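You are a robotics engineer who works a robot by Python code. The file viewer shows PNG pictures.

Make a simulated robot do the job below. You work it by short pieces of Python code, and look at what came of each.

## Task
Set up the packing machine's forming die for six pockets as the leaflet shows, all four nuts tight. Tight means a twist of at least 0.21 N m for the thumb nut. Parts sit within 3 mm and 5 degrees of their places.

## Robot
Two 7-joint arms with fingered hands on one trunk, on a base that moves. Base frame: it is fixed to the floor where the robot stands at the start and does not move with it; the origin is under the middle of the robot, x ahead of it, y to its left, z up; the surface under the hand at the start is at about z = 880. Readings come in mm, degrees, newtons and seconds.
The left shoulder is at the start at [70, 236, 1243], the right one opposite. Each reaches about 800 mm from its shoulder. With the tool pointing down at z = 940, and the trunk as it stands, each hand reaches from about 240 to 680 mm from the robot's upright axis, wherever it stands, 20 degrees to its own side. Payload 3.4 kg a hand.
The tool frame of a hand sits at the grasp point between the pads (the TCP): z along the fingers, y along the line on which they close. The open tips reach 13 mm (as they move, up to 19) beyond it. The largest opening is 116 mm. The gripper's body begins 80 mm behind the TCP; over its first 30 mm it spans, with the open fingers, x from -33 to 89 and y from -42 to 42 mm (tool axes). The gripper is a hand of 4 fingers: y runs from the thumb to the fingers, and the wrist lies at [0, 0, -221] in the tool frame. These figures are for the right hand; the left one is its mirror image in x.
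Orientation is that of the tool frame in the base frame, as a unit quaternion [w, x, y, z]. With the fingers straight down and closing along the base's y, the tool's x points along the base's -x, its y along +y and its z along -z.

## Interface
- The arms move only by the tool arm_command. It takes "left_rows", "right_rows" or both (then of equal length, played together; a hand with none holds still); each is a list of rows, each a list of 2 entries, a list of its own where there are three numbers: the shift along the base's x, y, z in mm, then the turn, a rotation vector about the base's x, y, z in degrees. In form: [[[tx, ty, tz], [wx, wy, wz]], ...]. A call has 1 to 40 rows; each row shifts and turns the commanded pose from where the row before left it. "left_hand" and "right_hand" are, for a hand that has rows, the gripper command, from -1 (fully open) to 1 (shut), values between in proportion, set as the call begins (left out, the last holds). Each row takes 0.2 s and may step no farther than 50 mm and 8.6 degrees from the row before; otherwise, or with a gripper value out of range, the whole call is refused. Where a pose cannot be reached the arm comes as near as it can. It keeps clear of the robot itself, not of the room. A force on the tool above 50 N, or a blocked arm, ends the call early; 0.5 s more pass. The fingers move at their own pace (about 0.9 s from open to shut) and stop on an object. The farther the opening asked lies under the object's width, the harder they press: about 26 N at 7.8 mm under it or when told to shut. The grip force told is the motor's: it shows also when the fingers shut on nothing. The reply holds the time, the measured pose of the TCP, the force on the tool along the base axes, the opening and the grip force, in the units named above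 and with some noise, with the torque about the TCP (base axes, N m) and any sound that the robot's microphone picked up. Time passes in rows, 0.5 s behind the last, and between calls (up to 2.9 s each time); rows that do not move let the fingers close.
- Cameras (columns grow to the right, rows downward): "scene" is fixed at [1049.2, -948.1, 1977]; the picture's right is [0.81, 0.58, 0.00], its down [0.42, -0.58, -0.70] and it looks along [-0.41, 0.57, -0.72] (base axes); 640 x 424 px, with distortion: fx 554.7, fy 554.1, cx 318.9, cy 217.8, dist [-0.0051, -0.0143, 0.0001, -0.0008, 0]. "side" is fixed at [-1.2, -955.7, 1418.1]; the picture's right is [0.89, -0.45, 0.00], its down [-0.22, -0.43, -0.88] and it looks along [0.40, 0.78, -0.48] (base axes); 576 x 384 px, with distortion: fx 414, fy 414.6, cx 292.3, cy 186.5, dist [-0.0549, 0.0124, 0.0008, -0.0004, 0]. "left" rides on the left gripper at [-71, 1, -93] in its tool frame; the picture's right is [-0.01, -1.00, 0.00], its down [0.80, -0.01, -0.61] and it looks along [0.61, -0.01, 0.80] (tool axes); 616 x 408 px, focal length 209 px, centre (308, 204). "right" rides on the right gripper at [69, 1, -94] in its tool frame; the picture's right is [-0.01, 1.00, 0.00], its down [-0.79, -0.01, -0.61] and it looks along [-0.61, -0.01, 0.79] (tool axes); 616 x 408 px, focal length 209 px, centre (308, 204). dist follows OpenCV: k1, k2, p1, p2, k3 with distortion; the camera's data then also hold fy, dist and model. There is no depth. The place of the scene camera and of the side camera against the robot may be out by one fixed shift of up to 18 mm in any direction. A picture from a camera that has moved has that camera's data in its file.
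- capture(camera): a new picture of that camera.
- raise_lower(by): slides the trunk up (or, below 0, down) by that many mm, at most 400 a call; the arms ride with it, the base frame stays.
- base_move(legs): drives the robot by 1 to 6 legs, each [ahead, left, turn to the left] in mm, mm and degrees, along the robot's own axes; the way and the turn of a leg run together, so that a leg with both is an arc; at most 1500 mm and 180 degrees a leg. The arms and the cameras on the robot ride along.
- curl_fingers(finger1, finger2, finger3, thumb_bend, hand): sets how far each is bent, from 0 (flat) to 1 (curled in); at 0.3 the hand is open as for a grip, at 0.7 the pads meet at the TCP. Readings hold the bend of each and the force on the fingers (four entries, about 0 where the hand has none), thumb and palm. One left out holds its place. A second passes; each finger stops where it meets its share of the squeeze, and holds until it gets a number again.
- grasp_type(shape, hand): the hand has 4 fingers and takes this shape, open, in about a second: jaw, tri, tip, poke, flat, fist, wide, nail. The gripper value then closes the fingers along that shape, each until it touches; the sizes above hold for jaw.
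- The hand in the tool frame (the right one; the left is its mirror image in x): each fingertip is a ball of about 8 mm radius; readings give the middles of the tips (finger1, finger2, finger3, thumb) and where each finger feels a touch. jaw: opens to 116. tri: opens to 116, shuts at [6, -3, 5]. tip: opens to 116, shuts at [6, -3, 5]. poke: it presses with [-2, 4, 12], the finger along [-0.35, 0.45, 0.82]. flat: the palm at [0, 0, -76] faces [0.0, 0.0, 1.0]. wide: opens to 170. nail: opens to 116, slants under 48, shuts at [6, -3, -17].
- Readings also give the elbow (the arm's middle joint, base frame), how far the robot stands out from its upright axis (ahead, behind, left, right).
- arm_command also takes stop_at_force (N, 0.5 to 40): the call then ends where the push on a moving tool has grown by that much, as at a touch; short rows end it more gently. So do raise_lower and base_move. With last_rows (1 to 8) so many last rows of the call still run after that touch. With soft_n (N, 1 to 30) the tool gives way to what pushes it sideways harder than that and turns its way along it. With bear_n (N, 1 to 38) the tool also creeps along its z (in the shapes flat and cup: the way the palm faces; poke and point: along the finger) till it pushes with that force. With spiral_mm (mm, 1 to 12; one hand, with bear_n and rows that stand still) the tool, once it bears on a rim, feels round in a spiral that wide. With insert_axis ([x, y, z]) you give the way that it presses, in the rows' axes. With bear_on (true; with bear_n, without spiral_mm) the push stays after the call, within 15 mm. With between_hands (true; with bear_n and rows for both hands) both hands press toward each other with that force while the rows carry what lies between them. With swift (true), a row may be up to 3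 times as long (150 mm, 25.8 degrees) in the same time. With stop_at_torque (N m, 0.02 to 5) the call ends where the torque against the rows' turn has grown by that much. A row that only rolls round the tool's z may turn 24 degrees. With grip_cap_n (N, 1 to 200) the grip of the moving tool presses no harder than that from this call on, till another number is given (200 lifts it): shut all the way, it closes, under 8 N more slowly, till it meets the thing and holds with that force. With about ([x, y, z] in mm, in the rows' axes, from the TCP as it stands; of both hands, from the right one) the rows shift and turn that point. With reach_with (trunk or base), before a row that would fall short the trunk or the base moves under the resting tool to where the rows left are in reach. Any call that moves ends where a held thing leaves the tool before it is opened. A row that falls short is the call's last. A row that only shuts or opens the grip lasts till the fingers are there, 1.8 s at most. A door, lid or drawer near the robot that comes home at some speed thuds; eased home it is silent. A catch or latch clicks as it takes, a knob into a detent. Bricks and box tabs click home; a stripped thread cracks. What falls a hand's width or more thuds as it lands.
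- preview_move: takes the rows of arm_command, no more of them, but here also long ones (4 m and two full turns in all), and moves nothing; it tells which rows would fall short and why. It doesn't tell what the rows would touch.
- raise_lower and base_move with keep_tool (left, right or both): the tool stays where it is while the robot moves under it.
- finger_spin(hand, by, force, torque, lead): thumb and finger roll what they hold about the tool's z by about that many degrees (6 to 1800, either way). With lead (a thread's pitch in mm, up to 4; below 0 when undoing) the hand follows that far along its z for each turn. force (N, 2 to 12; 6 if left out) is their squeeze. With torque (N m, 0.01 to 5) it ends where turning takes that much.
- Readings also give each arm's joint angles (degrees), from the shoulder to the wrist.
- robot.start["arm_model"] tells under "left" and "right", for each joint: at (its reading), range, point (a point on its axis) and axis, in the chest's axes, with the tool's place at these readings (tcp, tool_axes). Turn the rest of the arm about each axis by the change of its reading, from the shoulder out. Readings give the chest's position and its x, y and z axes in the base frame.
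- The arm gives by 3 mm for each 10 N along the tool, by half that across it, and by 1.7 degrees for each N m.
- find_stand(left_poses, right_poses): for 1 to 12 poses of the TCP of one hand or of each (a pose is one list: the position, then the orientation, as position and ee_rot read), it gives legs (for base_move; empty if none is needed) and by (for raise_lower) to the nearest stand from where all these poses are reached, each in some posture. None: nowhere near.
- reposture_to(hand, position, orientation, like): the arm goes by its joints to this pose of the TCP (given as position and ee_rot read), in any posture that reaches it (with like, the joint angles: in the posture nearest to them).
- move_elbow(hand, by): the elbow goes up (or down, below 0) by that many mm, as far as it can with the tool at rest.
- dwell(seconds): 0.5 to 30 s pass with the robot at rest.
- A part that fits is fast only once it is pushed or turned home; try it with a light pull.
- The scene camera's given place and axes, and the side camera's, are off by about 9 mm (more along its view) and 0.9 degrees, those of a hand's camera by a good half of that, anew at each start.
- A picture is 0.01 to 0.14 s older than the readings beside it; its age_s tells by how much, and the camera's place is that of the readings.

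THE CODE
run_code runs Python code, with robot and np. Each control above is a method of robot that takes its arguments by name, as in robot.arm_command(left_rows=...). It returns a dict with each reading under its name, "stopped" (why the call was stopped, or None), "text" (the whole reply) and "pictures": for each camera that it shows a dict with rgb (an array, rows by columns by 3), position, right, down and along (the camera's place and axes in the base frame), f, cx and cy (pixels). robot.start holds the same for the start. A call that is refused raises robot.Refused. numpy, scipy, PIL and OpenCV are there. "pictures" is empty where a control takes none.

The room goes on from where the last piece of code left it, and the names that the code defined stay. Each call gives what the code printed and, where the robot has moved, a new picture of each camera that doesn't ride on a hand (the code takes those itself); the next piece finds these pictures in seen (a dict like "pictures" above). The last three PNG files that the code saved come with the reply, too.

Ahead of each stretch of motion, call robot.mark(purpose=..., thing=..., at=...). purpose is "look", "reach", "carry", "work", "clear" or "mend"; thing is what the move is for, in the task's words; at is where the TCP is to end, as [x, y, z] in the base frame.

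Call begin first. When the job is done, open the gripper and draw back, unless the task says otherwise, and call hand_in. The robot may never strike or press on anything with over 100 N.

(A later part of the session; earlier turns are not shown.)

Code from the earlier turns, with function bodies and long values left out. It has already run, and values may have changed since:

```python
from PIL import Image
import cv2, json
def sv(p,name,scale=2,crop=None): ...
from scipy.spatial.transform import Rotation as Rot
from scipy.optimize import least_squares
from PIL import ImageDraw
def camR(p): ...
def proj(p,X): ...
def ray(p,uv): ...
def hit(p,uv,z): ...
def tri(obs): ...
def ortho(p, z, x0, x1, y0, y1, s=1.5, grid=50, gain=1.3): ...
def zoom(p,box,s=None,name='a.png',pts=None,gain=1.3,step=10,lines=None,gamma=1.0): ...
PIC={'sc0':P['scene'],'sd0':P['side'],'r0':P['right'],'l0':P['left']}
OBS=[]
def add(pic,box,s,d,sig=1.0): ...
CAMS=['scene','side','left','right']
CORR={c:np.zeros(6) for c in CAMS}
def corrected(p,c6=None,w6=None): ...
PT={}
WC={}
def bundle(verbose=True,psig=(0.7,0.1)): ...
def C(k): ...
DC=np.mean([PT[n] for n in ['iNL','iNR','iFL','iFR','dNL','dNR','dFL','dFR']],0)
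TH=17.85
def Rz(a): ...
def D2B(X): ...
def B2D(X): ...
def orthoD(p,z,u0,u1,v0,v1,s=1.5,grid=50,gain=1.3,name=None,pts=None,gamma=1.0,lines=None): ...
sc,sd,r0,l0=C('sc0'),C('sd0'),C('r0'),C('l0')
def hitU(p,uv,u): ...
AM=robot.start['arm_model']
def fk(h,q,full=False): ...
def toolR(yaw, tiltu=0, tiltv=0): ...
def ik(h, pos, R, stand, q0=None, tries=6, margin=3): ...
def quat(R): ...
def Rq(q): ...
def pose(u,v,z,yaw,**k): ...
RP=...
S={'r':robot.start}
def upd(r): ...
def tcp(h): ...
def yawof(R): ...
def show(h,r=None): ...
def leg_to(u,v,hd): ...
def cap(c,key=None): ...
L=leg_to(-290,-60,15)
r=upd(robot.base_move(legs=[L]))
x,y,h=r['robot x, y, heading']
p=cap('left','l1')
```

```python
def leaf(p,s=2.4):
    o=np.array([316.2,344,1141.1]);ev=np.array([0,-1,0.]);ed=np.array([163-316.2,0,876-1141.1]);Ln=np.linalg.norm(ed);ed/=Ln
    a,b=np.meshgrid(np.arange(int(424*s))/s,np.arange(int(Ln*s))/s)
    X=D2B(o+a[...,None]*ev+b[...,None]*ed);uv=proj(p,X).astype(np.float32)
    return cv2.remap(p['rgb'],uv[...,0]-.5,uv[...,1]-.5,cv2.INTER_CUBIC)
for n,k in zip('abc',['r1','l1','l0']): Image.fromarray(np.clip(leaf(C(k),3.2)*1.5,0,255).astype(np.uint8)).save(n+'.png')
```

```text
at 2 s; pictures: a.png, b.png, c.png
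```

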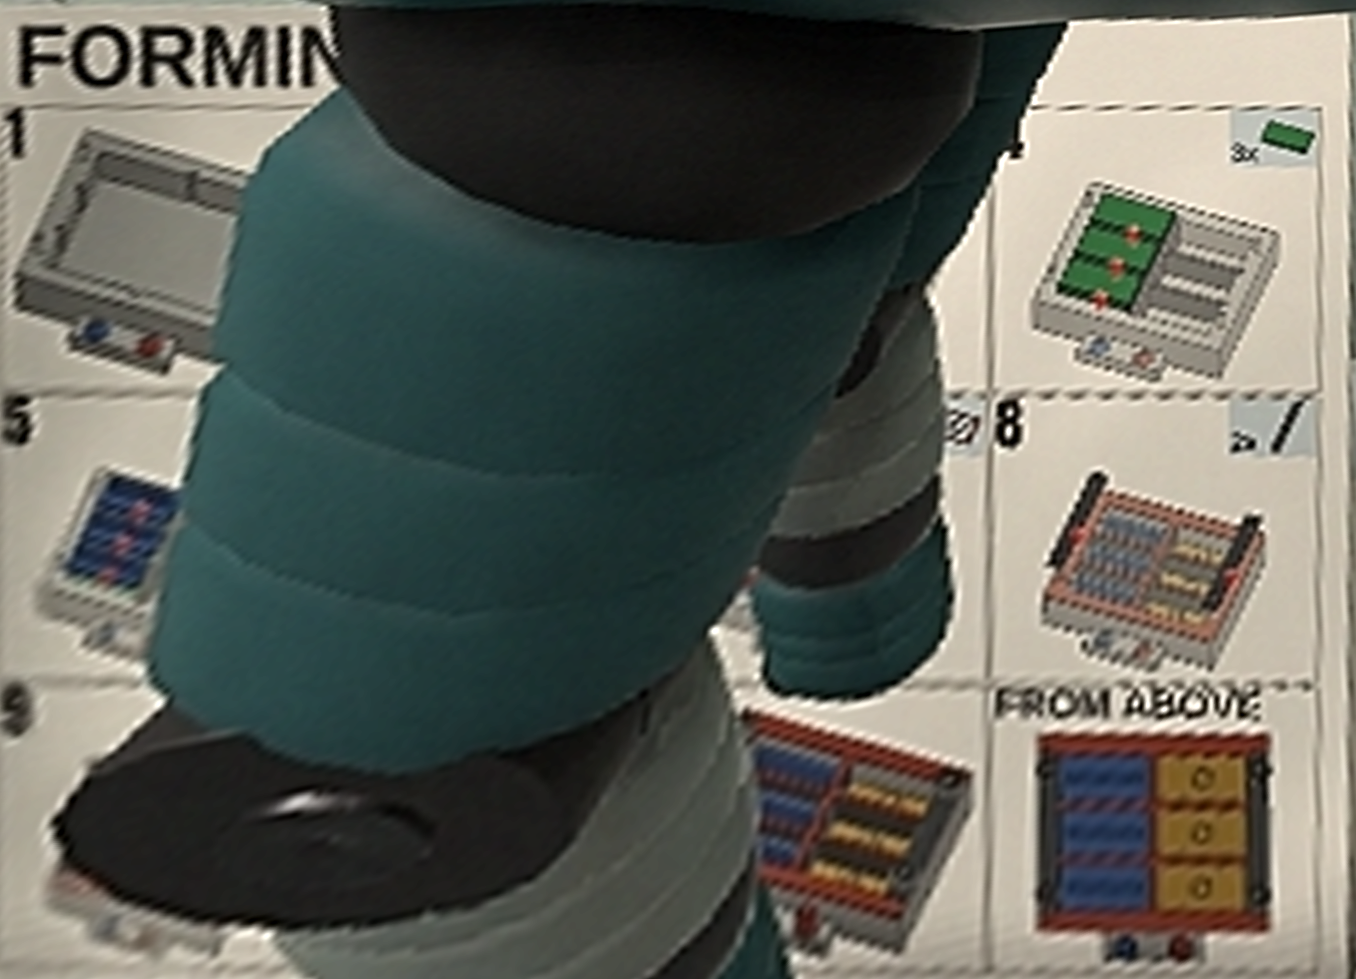

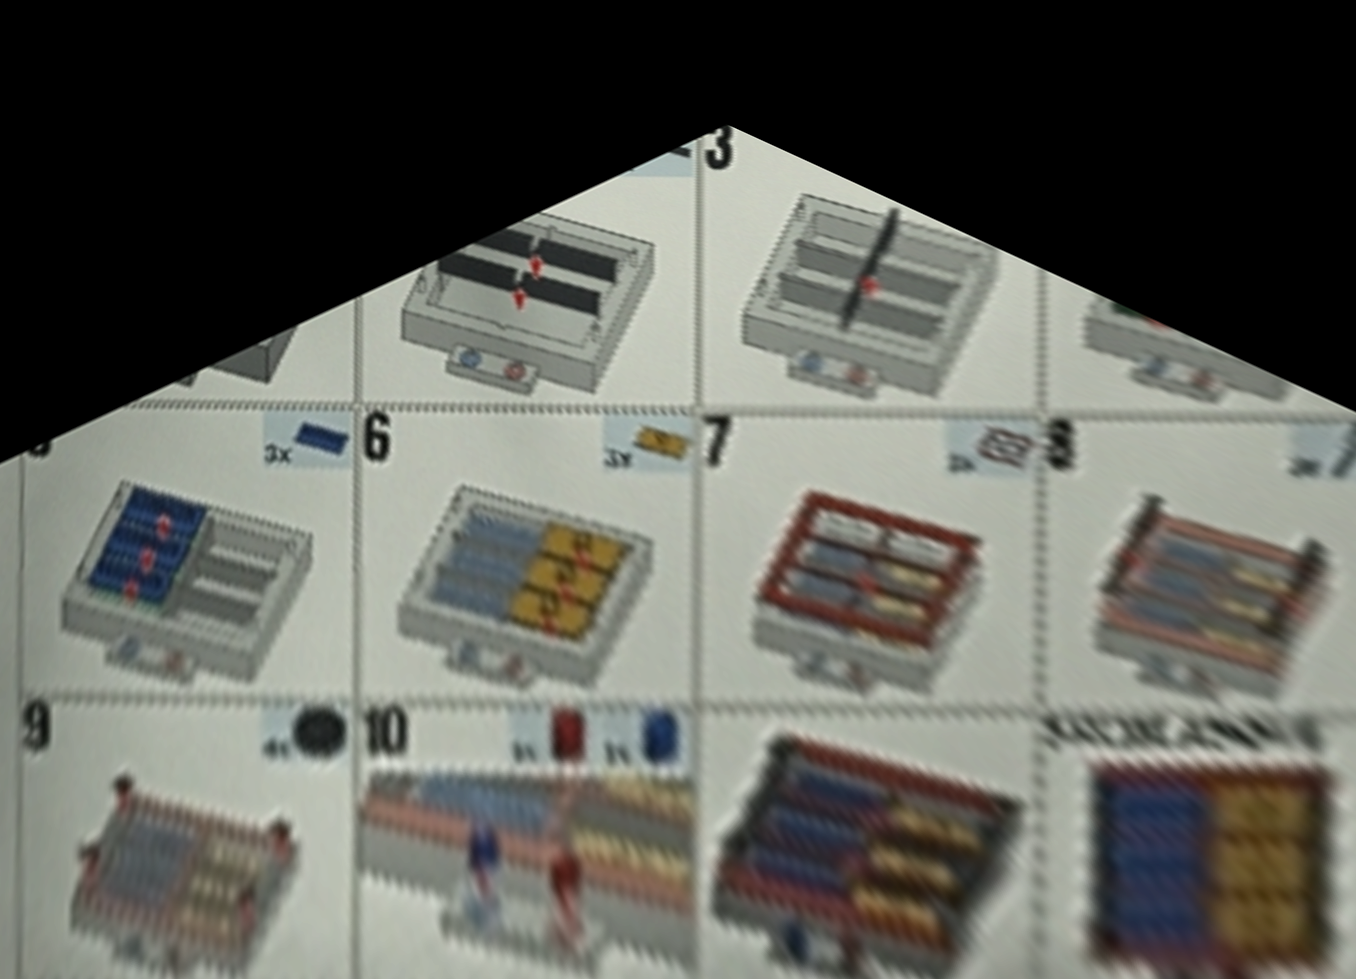

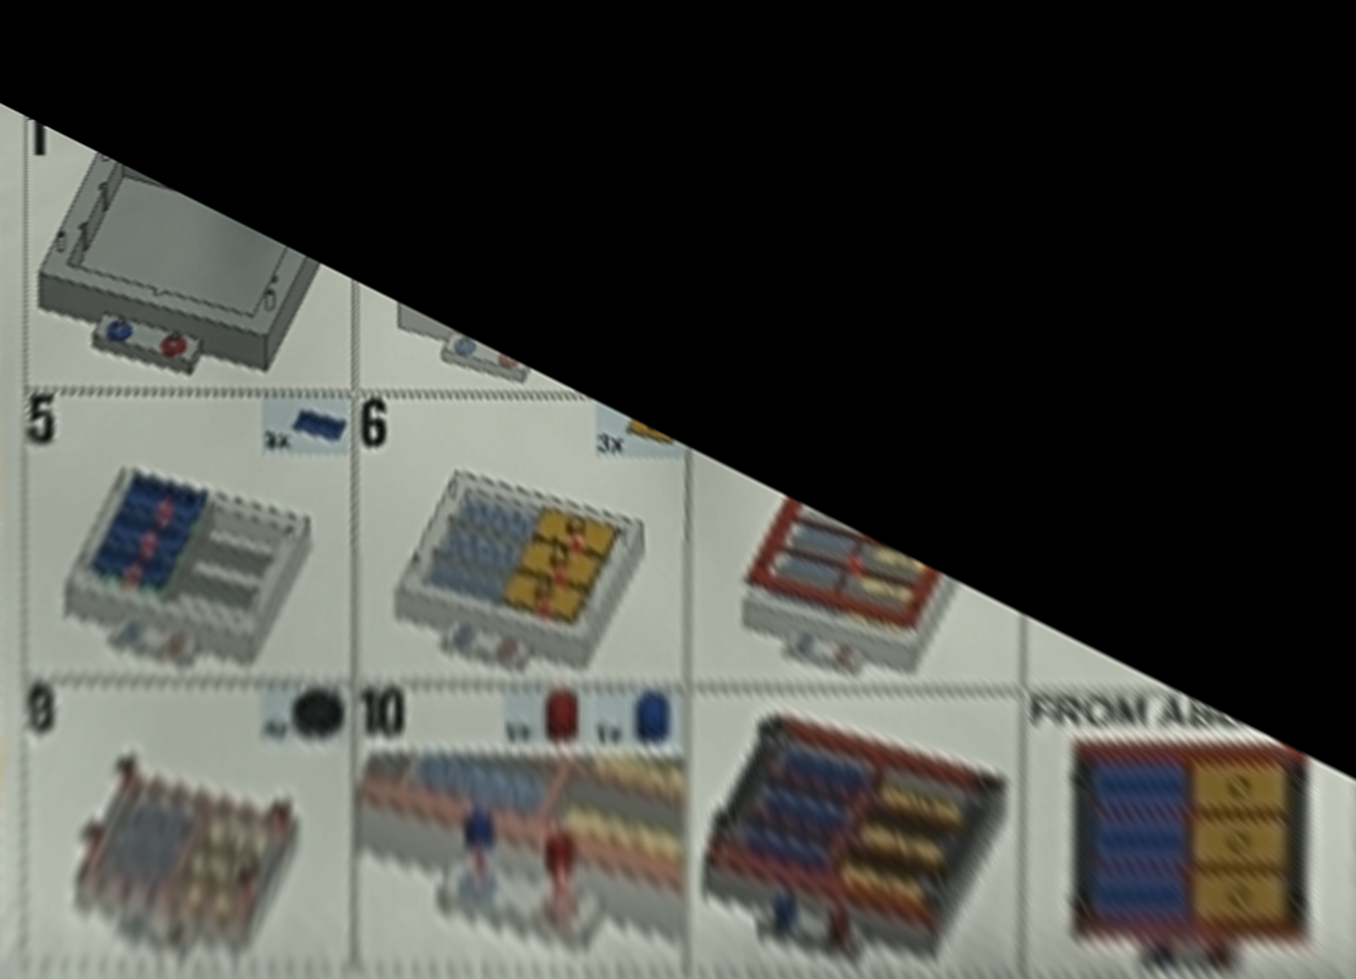

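```python
TILES={}
def tiles(key,names,name='a.png',half=10,s=10,cols=7,gain=1.4,gamma=0.8):
    p=C(key);H,W=p['rgb'].shape[:2];L=[]
    for n in names:
        if (PT[n]-p['position'])@p['along']<20: continue
        uv=proj(p,PT[n])
        if 3<uv[0]<W-3 and 3<uv[1]<H-3: L.append((n,uv))
    T=2*half*s;im=Image.new('RGB',(cols*T,int(np.ceil(len(L)/cols))*T));d=ImageDraw.Draw(im,'RGBA')
    a=np.clip((p['rgb']/255.)**gamma*255*gain,0,255).astype(np.uint8)
    for i,(n,uv) in enumerate(L):
        g=(np.arange(T)+.5)/s-half;mx,my=np.meshgrid(uv[0]+g-.5,uv[1]+g-.5)
        t=cv2.remap(a,mx.astype(np.float32),my.astype(np.float32),cv2.INTER_CUBIC)
        x0,y0=(i%cols)*T,(i//cols)*T;im.paste(Image.fromarray(t),(x0,y0))
        d.rectangle([x0,y0,x0+T,y0+T],outline=(255,255,255,255));d.text((x0+3,y0+3),n,fill=(255,255,0,255))
        cx,cy=x0+T/2,y0+T/2;d.line([(cx-6,cy),(cx+6,cy)],fill=(255,0,255,255));d.line([(cx,cy-6),(cx,cy+6)],fill=(255,0,255,255))
        TILES[(key,n)]=(uv,np.array([cx,cy]),s)
    im.save(name)
def addt(key,d,sig=1.0):
    for n,xy in d.items():
        uv,c,s=TILES[(key,n)];OBS.append((key,n,uv+(np.array(xy)-c)/s,sig))
tiles('r1',list(PT),'a.png');tiles('l1',list(PT),'b.png')
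```

```text
at 2 s; pictures: a.png, b.png
```

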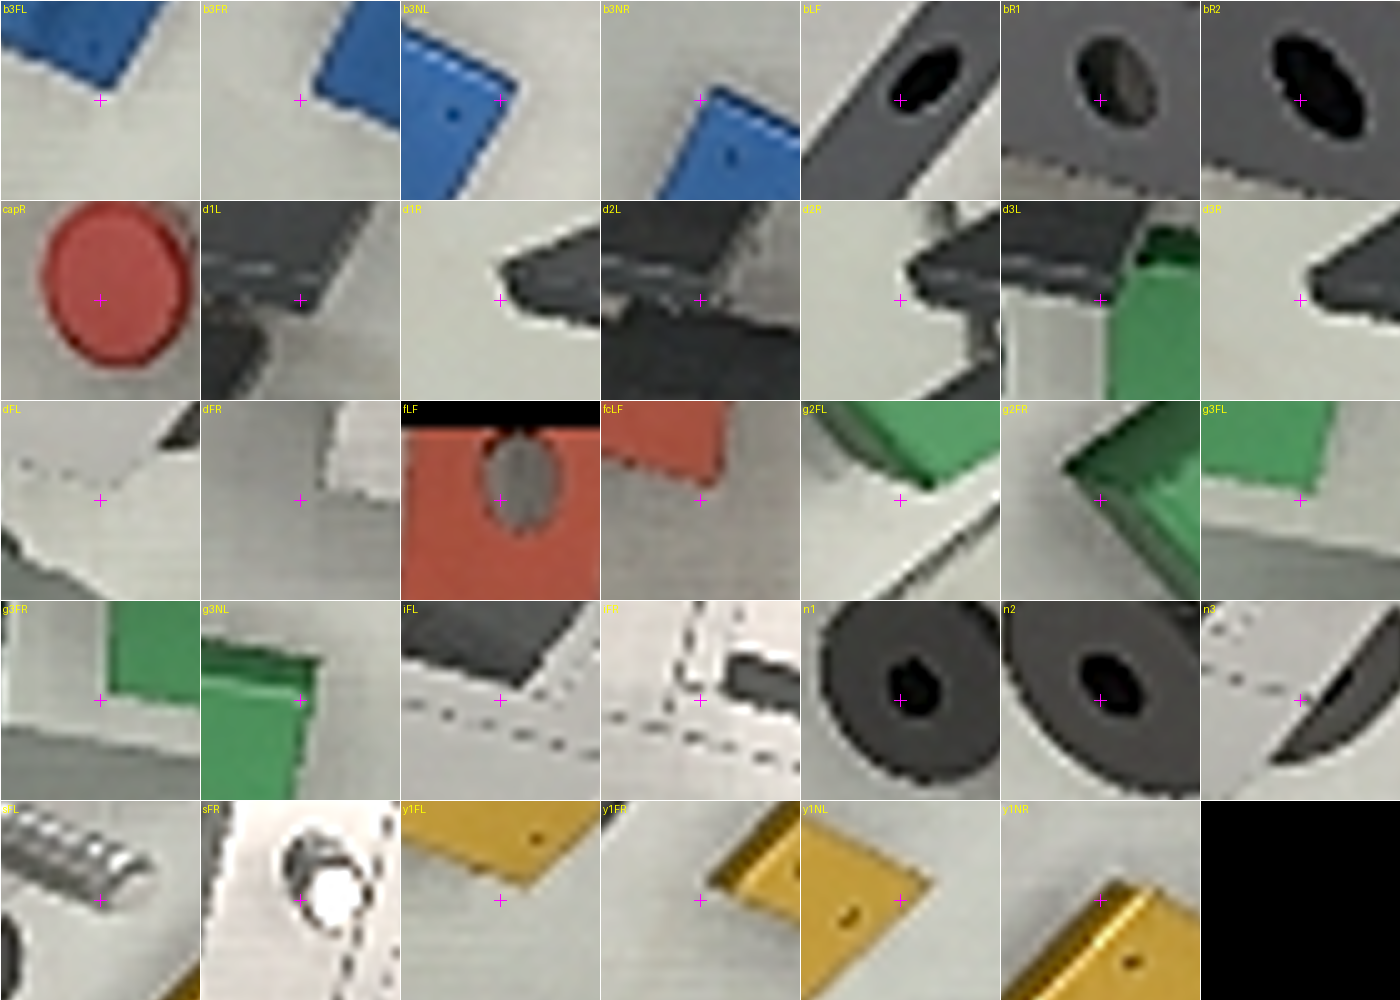

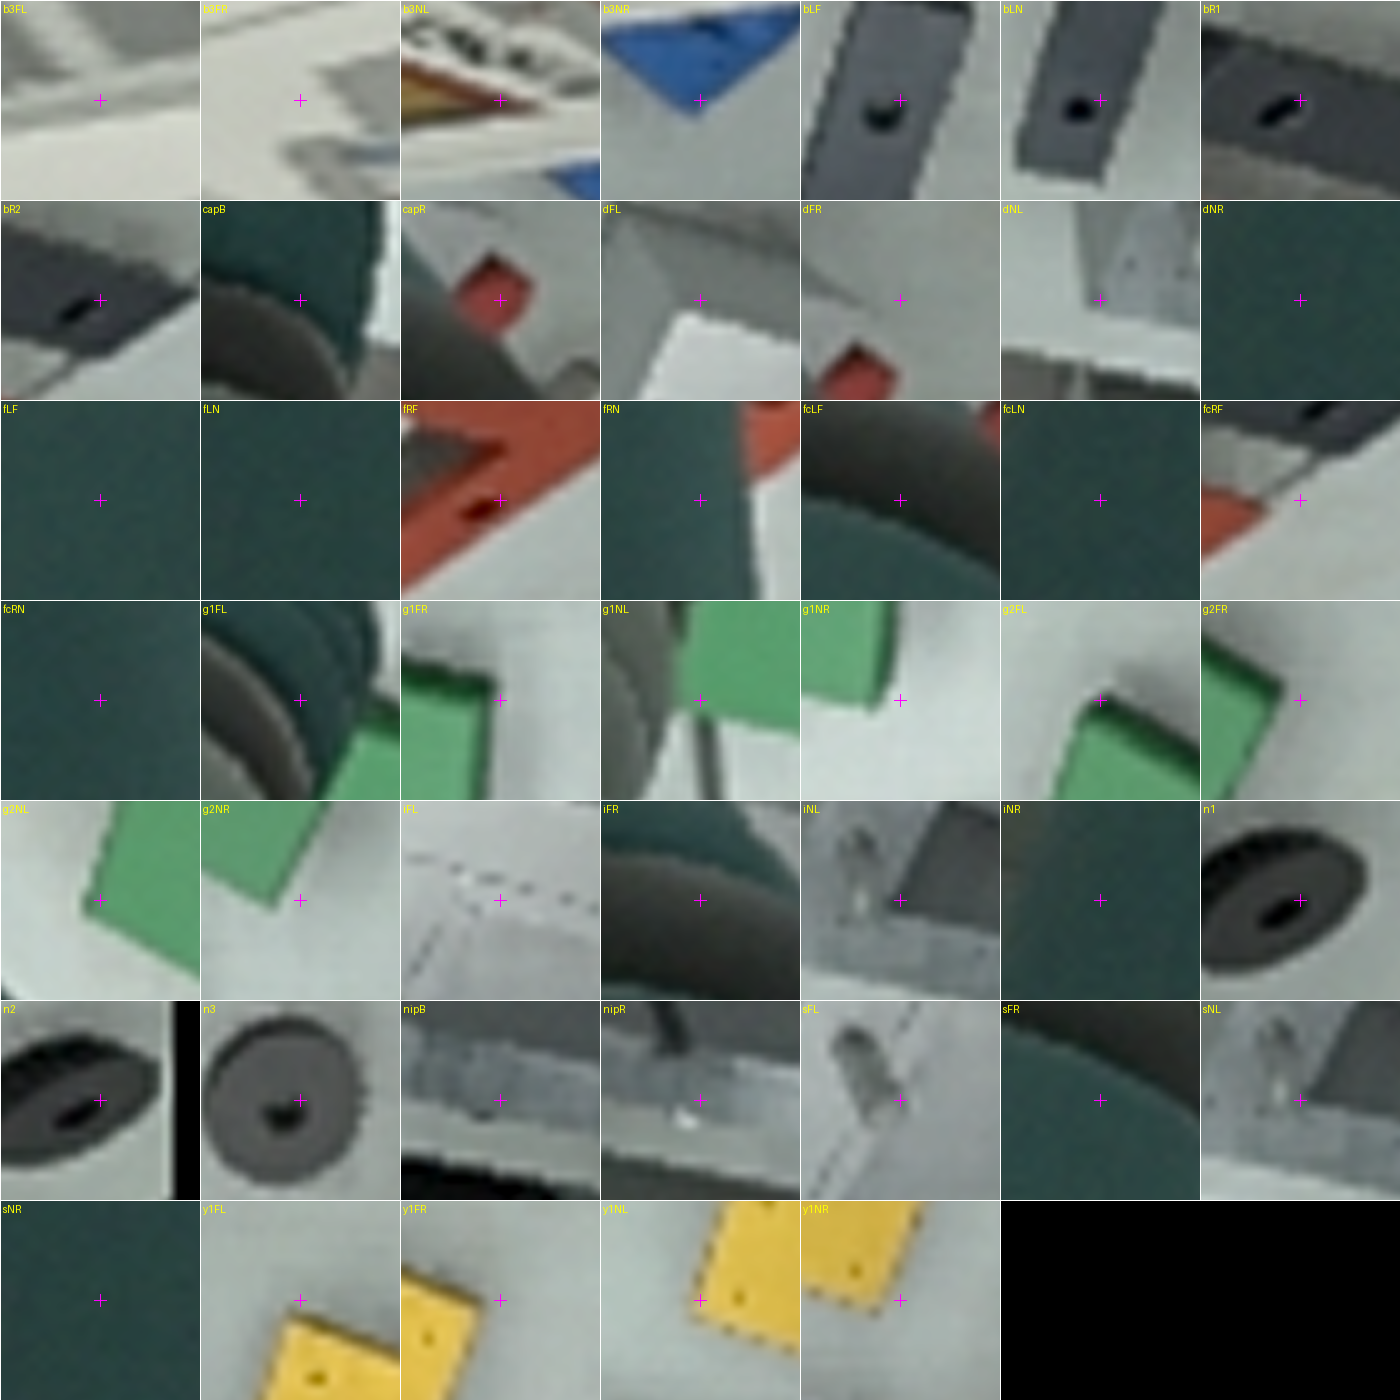

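```python
addt('r1',dict(b3FL=(111,94),b3FR=(313,92),b3NL=(520,88),b3NR=(712,90),bLF=(927,79),bR1=(1117,82),bR2=(1318,86),capR=(115,283),dFL=(117,488),dFR=(326,490),fLF=(521,484),fcLF=(718,486),g3FL=(1314,491),g3FR=(108,692),g3NL=(314,686),iFL=(522,688),iFR=(722,688),n1=(914,686),n2=(1112,685),sFL=(130,888),sFR=(332,897),y1FL=(526,886),y1NL=(935,882),y1NR=(1146,888),y1FR=(731,892)))
addt('r1',dict(d1R=(508,283),d2R=(912,284),d3R=(1313,288),d3L=(1117,287),d1L=(317,294)),1.5)
addt('l1',dict(bLF=(882,114),bLN=(1078,108),bR1=(1278,111),bR2=(76,311),dFL=(678,311),fRF=(481,511),fcRF=(1272,509),g1FR=(476,705),g1NR=(872,710),g2FL=(1083,716),g2FR=(1268,708),g2NL=(86,912),g2NR=(272,908),iNL=(886,909),n1=(1280,913),n2=(76,1113),n3=(284,1114),y1FL=(289,1318),y1FR=(484,1309),y1NL=(689,1316),y1NR=(878,1312),b3NR=(694,118)))
bundle()
def refitdie():
    global DC,TH
    ns=['iNL','iNR','iFL','iFR','dNL','dNR','dFL','dFR','sNL','sNR','sFL','sFR']
    M=np.array([[(1 if n[1]=='F' else -1)*{'i':95.3,'d':119.8,'s':75.5}[n[0]],(1 if n[2]=='L' else -1)*{'i':114.8,'d':141.2,'s':130}[n[0]]] for n in ns])
    X=np.array([PT[n][:2] for n in ns]);c=X.mean(0);A=(X-c)
    TH=float(np.degrees(np.arctan2((M[:,0]*A[:,1]-M[:,1]*A[:,0]).sum(),(M*A).sum())));DC=np.array([c[0],c[1],0]);print('die',DC.round(1),round(TH,2),'top',np.mean([PT[n][2] for n in ns[:8]]).round(1))
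refitdie()
for n in PT: print(n,B2D(PT[n]).round(1),end='; ')
```

```text
scene [-6.21  0.68  3.36 -0.12  0.02 -0.3 ]
side [-10.43   7.45   0.44   0.41  -0.39  -0.35]
left [ 0.24  8.15  1.89 -0.01 -0.21  0.49]
right [-3.1   1.29  1.54 -0.24 -0.11 -0.42]
sc0 rms 0.25 [] []
sd0 rms 0.39 [] [('dFR', [-0.0, -1.6]), ('fcLF', [-1.8, 0.2])]
r0 rms 0.44 [ 0.02 -0.08 -0.01  0.06  0.09 -0.  ] [('sFR', [0.8, 2.2]), ('y1NR', [1.8, -0.1])]
l0 rms 0.27 [-0.33  0.33  0.64  0.03  0.04 -0.02] []
r1 rms 0.19 [ 0.1  -0.   -0.01  0.   -0.08 -0.02] []
l1 rms 0.26 [ 0.26 -0.23 -0.56  0.   -0.05  0.05] []
die [426.  -52.4   0. ] 18.07 top 936.4
b3FL [ 296.2 -143.3  884. ]; b3FR [ 282.3 -198.   883.8]; b3NL [ 189.4 -116.4  883.6]; b3NR [ 175.8 -171.7  883.8]; bLF [ 36.5 198.  889.2]; bLN [-113.6  192.7  889.1]; bR1 [  87.8 -310.4  889.3]; bR2 [  87.8 -461.5  889.2]; capB [-164.3  451.6  906.7]; capR [  90.1 -189.6  906.6]; d1L [ 251.  -248.1  926.1]; d1R [ 251.7 -486.8  926.5]; d2L [ 291.2 -266.6  926.2]; d2R [ 293.4 -468.3  926.3]; d3L [ 332.2 -248.   926.3]; d3R [ 332.4 -486.9  926.4]; dFL [119.1 140.7 936.2]; dFR [ 120.2 -140.5  936.6]; dNL [-119.5  140.7  936.5]; dNR [-119.2 -140.2  936.3]; fLF [  16.7 -207.9  894.3]; fLN [-134.7 -208.3  894.3]; fRF [  16.4 -465.7  894.3]; fRN [-134.8 -465.4  894.4]; fcLF [  60.1 -195.4  894. ]; fcLN [-178.1 -195.9  893.9]; fcRF [  60.7 -477.3  894.1]; fcRN [-178.2 -477.   894.2]; g1FL [-23.5 490.3 890.9]; g1FR [-24.7 382.  890.8]; g1NL [-79.5 491.4 890.8]; g1NR [-79.9 381.9 890.8]; g2FL [ 95.8 447.8 890.9]; g2FR [ 63.6 344.  890.8]; g2NL [ 43.1 464.6 890.9]; g2NR [ 10.4 360.2 890.8]; g3FL [ 409.  -148.8  890.9]; g3FR [ 409.5 -256.8  890.9]; g3NL [ 351.1 -149.2  890.7]; iFL [ 95.1 114.4 936.3]; iFR [  94.6 -114.8  936.4]; iNL [-95.2 114.3 936.5]; iNR [ -94.9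 -114.6  936.3]; n1 [ 163.9 -263.8  891.5]; n2 [ 160.7 -425.7  891.5]; n3 [106.6 184.5 891.5]; nipB [-140.4   33.2  913.7]; nipR [-140.   -33.6  913.6]; sFL [ 75.2 129.3 962.7]; sFR [  75.4 -129.7  962.8]; sNL [-75.1 130.4 963.2]; sNR [ -75.8 -130.   963.3]; y1FL [119.3 294.7 884.1]; y1FR [114.2 237.8 883.8]; y1NL [ 10.5 304.3 883.9]; y1NR [  5.9 246.8 883.8];
at 2 s; pictures: none, as the robot has not moved
```

```python
def ballcurve(p,X,r=8,n=40):
    d=X-p['position'];D=np.linalg.norm(d);d=d/D;a=np.cross(d,[0.3,0.5,0.8]);a/=np.linalg.norm(a);b=np.cross(d,a)
    t=np.linspace(0,2*np.pi,n);rr=r*np.sqrt(1-(r/D)**2)
    return proj(p,X-d*r*r/D+rr*(np.cos(t)[:,None]*a+np.sin(t)[:,None]*b))
def tipcurves(p,h,r=None,tips=None):
    r=r or S['r'];pos=np.array(r[h+'_position']);R=Rq(r[h+'_ee_rot'])
    return [ballcurve(p,pos+R@np.array(t)) for t in (tips if tips is not None else r[h+'_fingertips'])]
for k,h,n in (('r1','right','a.png'),('l1','left','b.png')):
    p=C(k);pos,R=tcp(h);print(h,(R.T@(PIC[k]['position']-pos)).round(1),(R.T@(p['position']-pos)).round(1),(camR(PIC[k])@R).round(3).tolist())
    zoom(p,(130,120,490,260),4.2,n,lines=tipcurves(p,h,tips=[[19,66,5],[-19,66,5],[-19,-66,5],[19,-66,5]]),gamma=0.7)
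for k,h in (('r0','right'),('l0','left')):
    pos=np.array(robot.start[h+'_position']);R=Rq(robot.start[h+'_ee_rot']);print(h,(R.T@(PIC[k]['position']-pos)).round(1))
```

```text
right [ 67.7  -1.6 -95.4] [ 65.7  -4.7 -95. ] [[-0.009, 1.0, 0.001], [-0.796, -0.007, -0.605], [-0.605, -0.006, 0.796]]
left [-72.6  -0.1 -91.4] [-65.   -0.7 -94.3] [[-0.007, -1.0, -0.002], [0.796, -0.005, -0.606], [0.606, -0.006, 0.796]]
right [ 67.4  -0.4 -96.9]
left [-72.    1.6 -90.5]
at 2 s; pictures: a.png, b.png
```

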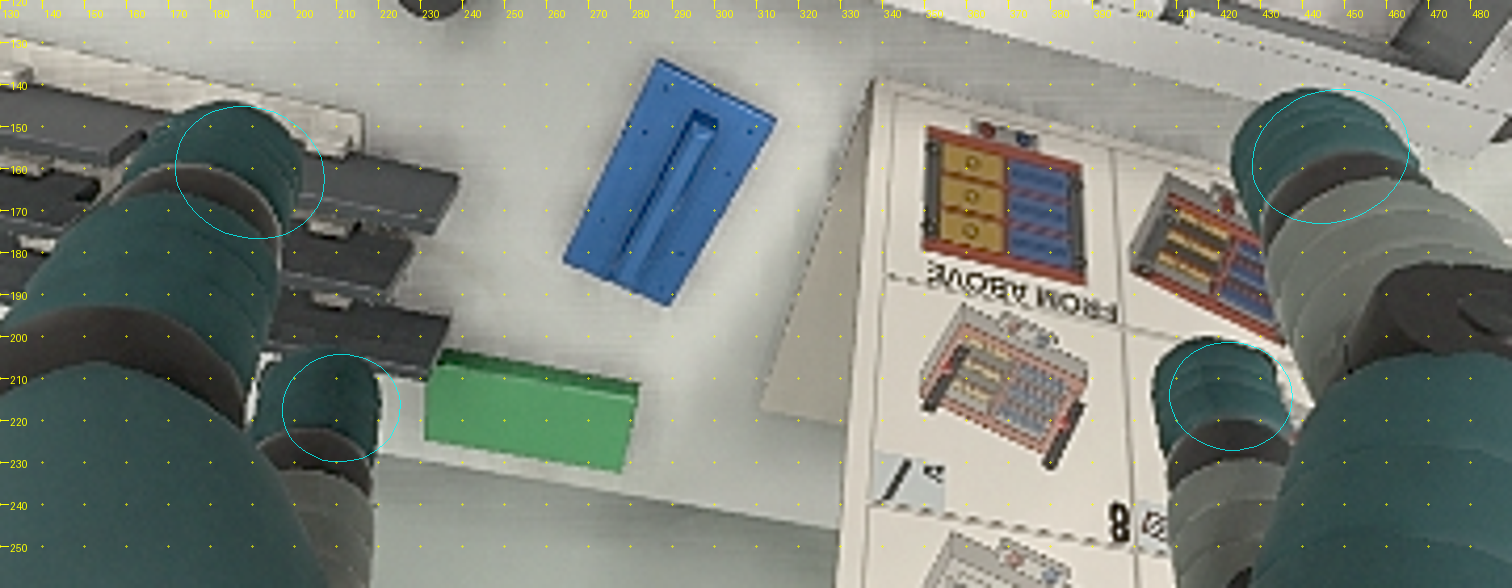

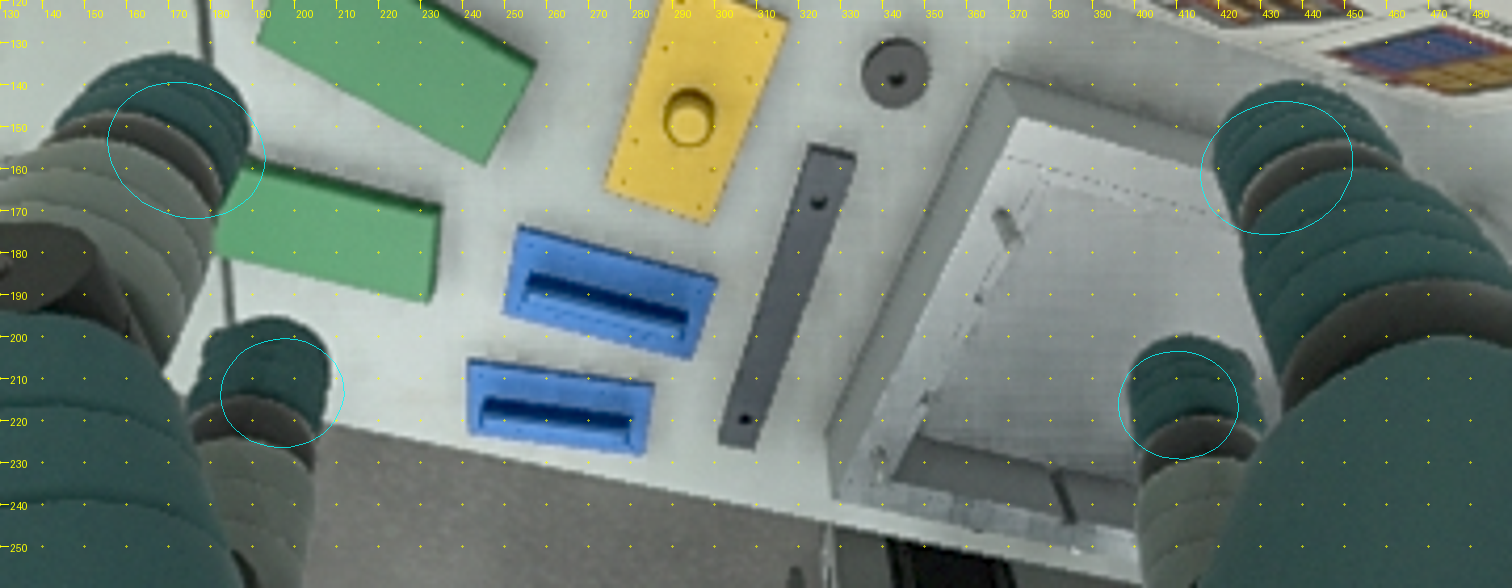

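```python
OUT={'right':[((19,-66,5),[(230,100),(262,107),(290,133),(302,168),(200,103)]),((19,66,5),[(1322,88),(1275,95),(1243,125),(1231,162),(1355,95)]),((-19,-66,5),[(368,362),(381,400)]),((-19,66,5),[(1212,337),(1172,352),(1153,390),(1245,343)])],
'left':[((-19,66,5),[(175,54),(215,63),(242,92),(251,125),(140,57)]),((-19,-66,5),[(1297,81),(1250,92),(1222,122),(1213,155),(1330,88)]),((19,66,5),[(272,316),(308,327),(329,362),(240,322)]),((19,-66,5),[(1183,335),(1145,350),(1128,385),(1215,341)])]}
RAW={'right':camR(PIC['r1'])@PIC['r1']['tcp'][1],'left':camR(PIC['l1'])@PIC['l1']['tcp'][1]}
RAW={h:(lambda M:(lambda U,S_,V:U@V)(*np.linalg.svd(M)))(RAW[h]+camR(PIC[h[0]+'0'])@Rq(robot.start[h+'_ee_rot'])) for h in RAW}
MOUNT={}
def fitmount():
  for h in OUT:
    Rc=Rot.from_rotvec(np.radians(CORR[h][3:])).as_matrix()@RAW[h]
    def f(x):
        p=dict(position=x[:3],right=Rc[0],down=Rc[1],along=Rc[2],f=209.1,cx=308,cy=204);r=[]
        for X,L in OUT[h]:
            for a,b in L: r.append(np.linalg.norm(np.cross(np.array(X)-x[:3],ray(p,(130+a/4.2,120+b/4.2))))-x[3])
        return np.array(r+[(x[3]-8)*0.7])
    s=least_squares(f,[69 if h=='right' else -71,0,-94,8]);MOUNT[h]=s.x[:3];print(h,s.x.round(2),np.abs(s.fun).max().round(2))
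fitmount()
def toolof(p):
    # p raw picture -> tool pose in my calibrated world
    h=p['cam'];R=camR(p).T@RAW[h];return corrected(p)['position']-R@MOUNT[h],R
def now(h):
    p=dict(robot.capture(camera=h)['pictures'][h]);p['cam']=h;return toolof(p)
for h in OUT: print(h,(now(h)[0]-tcp(h)[0]).round(1),yawof(now(h)[1]).round(2))
def mkrows(p0,R0,wps,vmax=42,wmax=7.5,blend=40,ease=True,rotspan=None,nmin=1):
    # wps: list of (pos,R); corner-blended polyline with eased timing
    P_=[np.array(p0,float)]+[np.array(w[0],float) for w in wps];Rs=[R0]+[w[1] for w in wps]
    rv=[np.zeros(3)];
    N=len(P_);pts=[];par=[]
    L=[max(np.linalg.norm(P_[i+1]-P_[i]),1e-6) for i in range(N-1)]
    def lin(s):
        i=min(int(s),N-2);return P_[i]+(s-i)*(P_[i+1]-P_[i])
    ss=np.linspace(0,N-1,200*(N-1)+1);pts=np.array([lin(s) for s in ss])
    for i in range(1,N-1):
        b=min(blend,L[i-1]*0.5,L[i]*0.5);s0=i-b/L[i-1];s1=i+b/L[i];A,B=lin(s0),lin(s1)
        for j,s in enumerate(ss):
            if s0<s<s1:
                t=0.5*(s-s0)/(i-s0) if s<i else 0.5+0.5*(s-i)/(s1-i)
                pts[j]=(1-t)**2*A+2*t*(1-t)*P_[i]+t*t*B
    RR=[]
    dv=[Rot.from_matrix(Rs[i+1]@Rs[i].T).as_rotvec() for i in range(N-1)]
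    def rot(s):
        i=min(int(s),N-2);return Rot.from_rotvec(dv[i]*(s-i)).as_matrix()@Rs[i]
    ang=np.array([np.degrees(np.linalg.norm(dv[min(int((ss[j]+ss[j+1])/2),N-2)]))/200 for j in range(len(ss)-1)])
    cost=np.concatenate([[0],np.cumsum(np.maximum(np.linalg.norm(np.diff(pts,axis=0),axis=1)/vmax,ang/wmax)+1e-9)])
    T=cost[-1];n=max(int(np.ceil(T)),nmin)
    w=np.ones(n)
    if ease and T>1.0:
        w=np.concatenate([[0.5],np.ones(max(int(np.ceil(T-1.3)),0)),[0.55,0.25]])
    c=np.cumsum(w)/w.sum()*T;rows=[];pp,Rp=P_[0],R0
    for x in c:
        s=np.interp(x,cost,ss);p=np.array([np.interp(s,ss,pts[:,k]) for k in range(3)]);R=rot(s)
        rows.append([(p-pp).round(3).tolist(),np.degrees(Rot.from_matrix(R@Rp.T).as_rotvec()).round(3).tolist()]);pp,Rp=p,R
    return rows
def W(u,v,z,yaw,**k): return (D2B([u,v,z]),toolR(yaw,**k))
def gw(w): return float(np.clip(1-w/58.,-1,1))
def showN(h):
    p,R=now(h);r=S['r']
    print(h,'t',r['clock'],'D',B2D(p).round(1),'yaw/tilt',yawof(R).round(2),'F',(np.array(r[h+'_contact_force'])@Rz(TH)).round(1),'T',(np.array(r[h+'_wrist_torque'])@Rz(TH)).round(2),'w',r[h+'_width'],'g',r[h+'_gripper_force'],'q',np.round(r[h+'_joint angles']).astype(int).tolist(),'stop',r['stopped'])
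    for k in r:
        if not(k.startswith('left_') or k.startswith('right_') or k in('stopped','text','clock','pictures','trunk travel left (down, up)','robot x, y, heading','stands out','chest position','chest axes')): print('   ',k,r[k])
        elif k.startswith(h+'_') and k not in robot.start: print('   ',k,r[k])
def go(h,wps,grip=None,prev=False,vmax=42,wmax=7.5,blend=40,still=0,quiet=False,nmin=1,**kw):
    p,R=now(h);rows=mkrows(p,R,wps,vmax,wmax,blend,nmin=nmin)+[[[0,0,0],[0,0,0]]]*still
    if prev:
        print(len(rows),robot.preview_move(**{h+'_rows':rows})['text']);return
    a={h+'_rows':rows}
    if grip is not None: a[h+'_hand']=grip
    r=upd(robot.arm_command(**a,**kw))
    if not quiet: showN(h)
    return r
go('right',[W(230,-350,1040,90),W(251.5,-367.5,975,90)],prev=True)
```

```text
right [ 65.12  -2.44 -95.83   7.74] 0.49
left [-61.23  -0.85 -94.54   7.48] 0.88
right [ 0.5 -2.4 -1. ] [14.92 -0.22  0.04]
left [2.8 2.4 0.4] [14.81 -0.25  0.06]
14 every row is in reach
right fingertips at the last pose, as now bent (base frame): [[720.0, -361.0, 971.0], [709.0, -325.0, 972.0], [834.0, -284.0, 972.0], [846.0, -320.0, 972.0]]
at 2 s; pictures: scene, side
```

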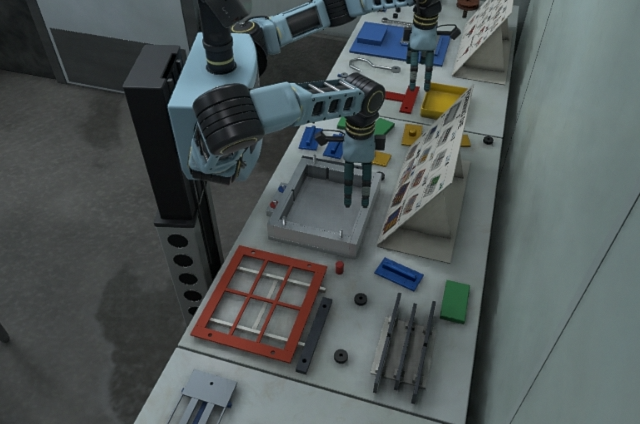

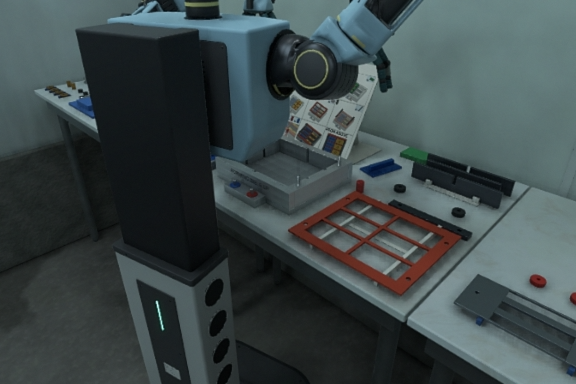

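```python
robot.mark(purpose='reach',thing='first long divider',at=D2B([251.5,-367.5,920]).tolist())
go('right',[W(240,-358,1030,90),W(251.5,-367.5,965,90)],grip=gw(26))
print(S['r']['right_fingertips'])
p=cap('right','r2');zoom(p,(0,0,616,408),2.4,'a.png',step=0,lines=[ballcurve(p,now('right')[0]+now('right')[1]@np.array(t)) for t in S['r']['right_fingertips']])
tiles('r2',list(PT),'b.png')
```

```text
right t 6.6 D [ 250.8 -368.6  964. ] yaw/tilt [90.1   0.01  0.26] F [0.2 0.2 0.1] T [ 0.01 -0.    0.  ] w 24.5 g 0.0 q [-41, 112, 19, 98, -75, 65, 30] stop None
    right joints allow a turn about the tool's z of [160.0, -200.0]
[[18.8, 22.1, 5.0], [-18.4, 22.4, 4.5], [-19.0, -20.9, 5.1], [18.8, -20.5, 5.0]]
at 7 s; pictures: scene, side, a.png, b.png
```

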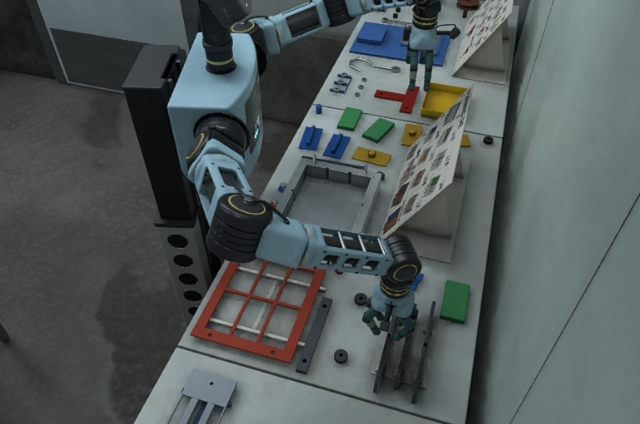

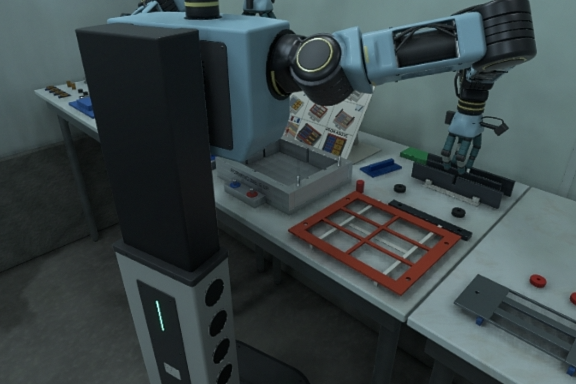

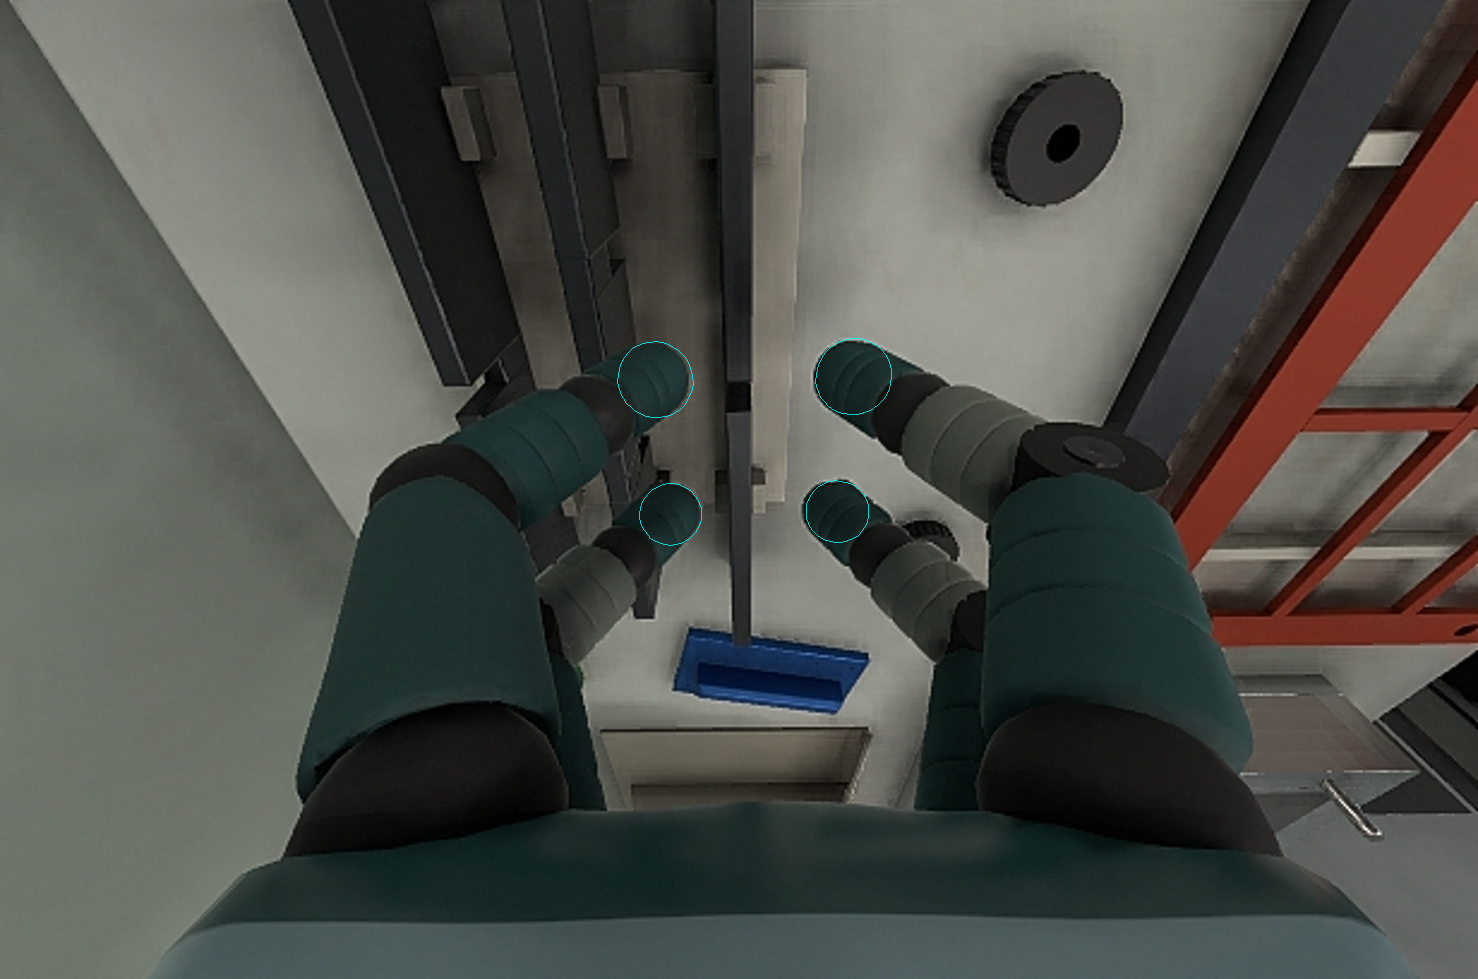

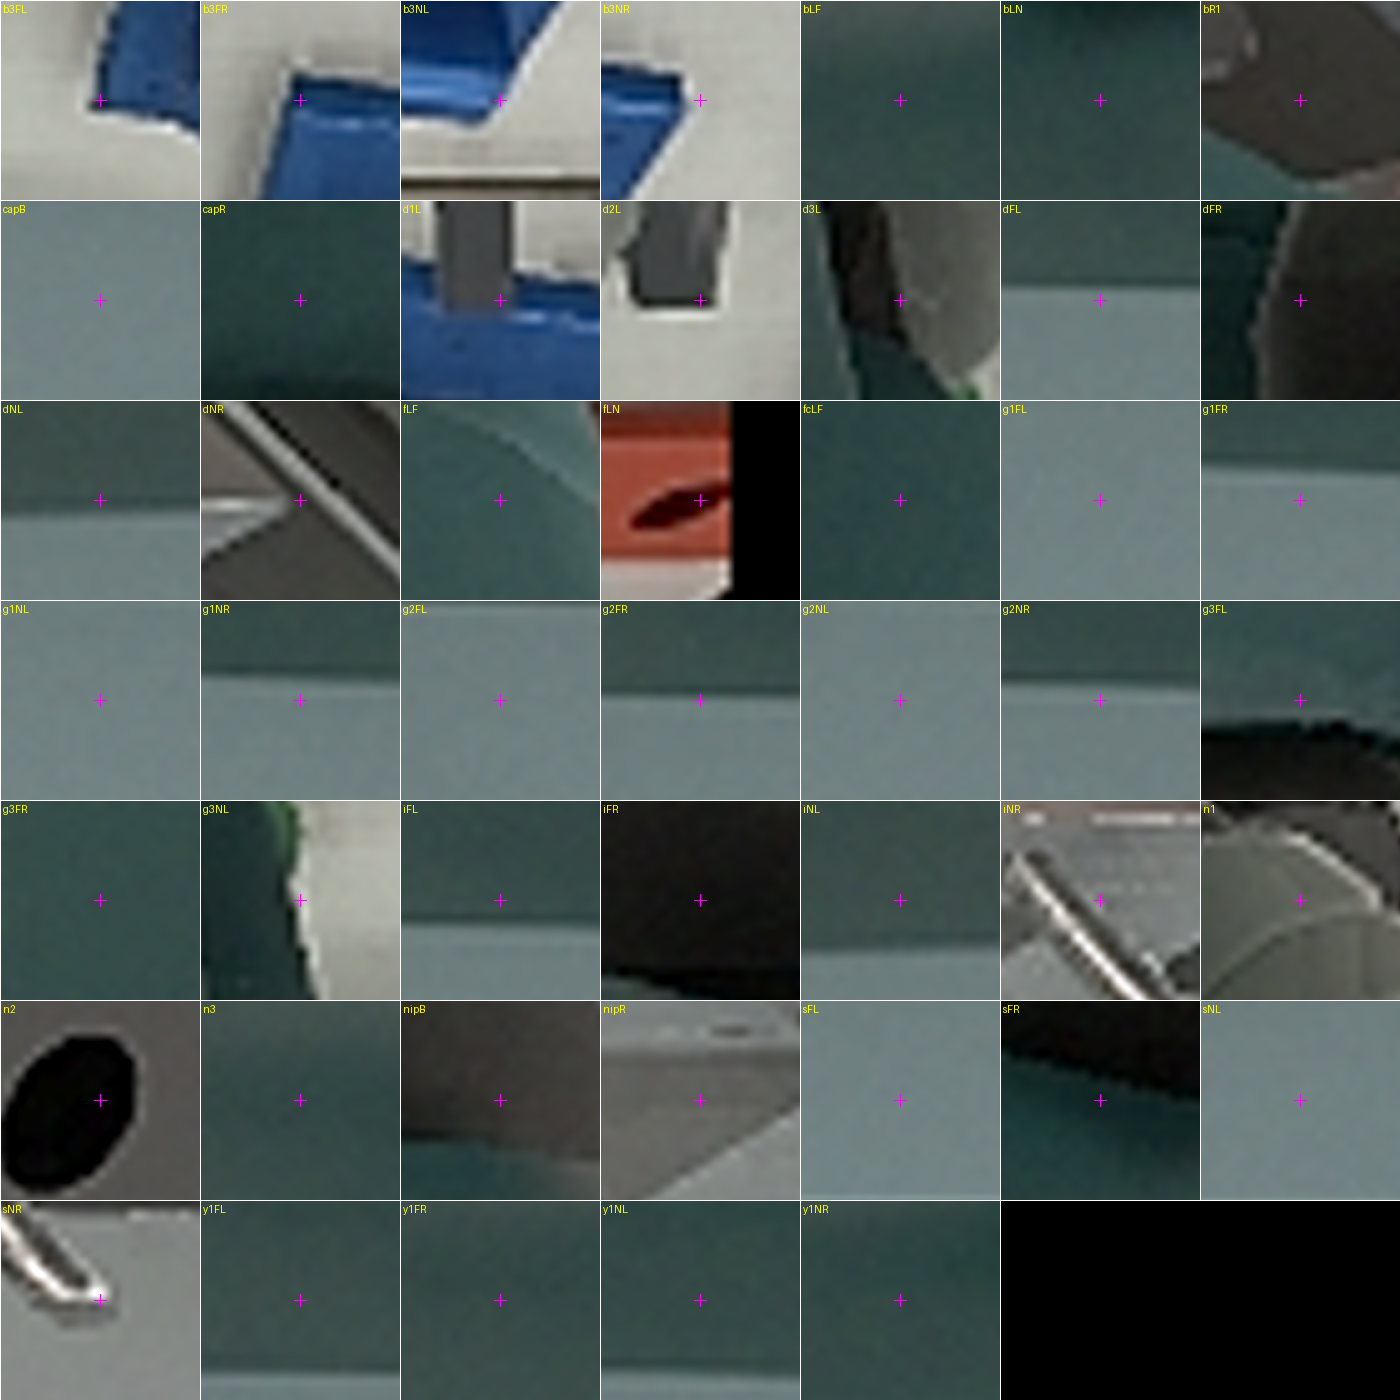

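```python
addt('r2',dict(b3FL=(90,108),b3FR=(284,114),b3NL=(487,123),b3NR=(689,108),d1L=(478,312),d2L=(671,306),dNR=(291,503),fLN=(683,507),n2=(69,1113),sNR=(85,1310)))
bundle(False);refitdie();fitmount()
for c in CAMS: print(c,CORR[c].round(2))
print(WC['r2'].round(2))
def toolcam(h):
    Rc=Rot.from_rotvec(np.radians(CORR[h][3:])).as_matrix()@RAW[h]
    return dict(position=MOUNT[h],right=Rc[0],down=Rc[1],along=Rc[2],f=209.1,cx=308,cy=204)
def onplane(p,uv,ax,val):
    d=ray(p,uv);return p['position']+d*(val-p['position'][ax])/d[ax]
tc=toolcam('right')
for n,xy,x in [('dip',(595,415),19),('pip',(445,495),19),('dipR',(912,412),19),('pipR',(1092,480),19),('far dip',(622,553),-19),('farR dip',(880,555),-19)]:
    print(n,onplane(tc,np.array(xy)/2.4,0,x).round(1))
showN('right')
p=C('r2');orthoD(p,926.2,225,350,-470,-235,6,grid=10,name='a.png',gamma=0.6)
print(B2D(PT['d1L']),B2D(PT['d1R']))
```

```text
die [426.8 -51.6   0. ] 18.17 top 937.2
right [ 65.03  -2.61 -95.85   7.75] 0.43
left [-61.21  -0.77 -94.55   7.47] 0.78
scene [-3.47  0.11  6.09 -0.13  0.08 -0.22]
side [-8.47  6.42  3.41  0.4  -0.3  -0.3 ]
left [-0.06  8.25  1.78 -0.02 -0.26  0.57]
right [-2.36  2.41  2.33 -0.28 -0.18 -0.37]
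[-0.13 -0.   -0.21 -0.05  0.01 -0.01]
dip [ 19.  -30.2 -10.6]
pip [ 19.  -47.5 -35.2]
dipR [ 19.   30.1 -11.2]
pipR [ 19.   51.5 -33.7]
far dip [-19.  -31.1  -9.1]
farR dip [-19.   30.1 -10.9]
right t 6.6 D [ 248.2 -368.2  964.1] yaw/tilt [90.    0.01  0.26] F [0.2 0.2 0.1] T [ 0.01 -0.    0.  ] w 24.5 g 0.0 q [-41, 112, 19, 98, -75, 65, 30] stop None
    right joints allow a turn about the tool's z of [160.0, -200.0]
[ 250.60654964 -247.48800967  926.82598628] [ 251.15880873 -485.79229351  927.21142962]
at 7 s; pictures: a.png
```

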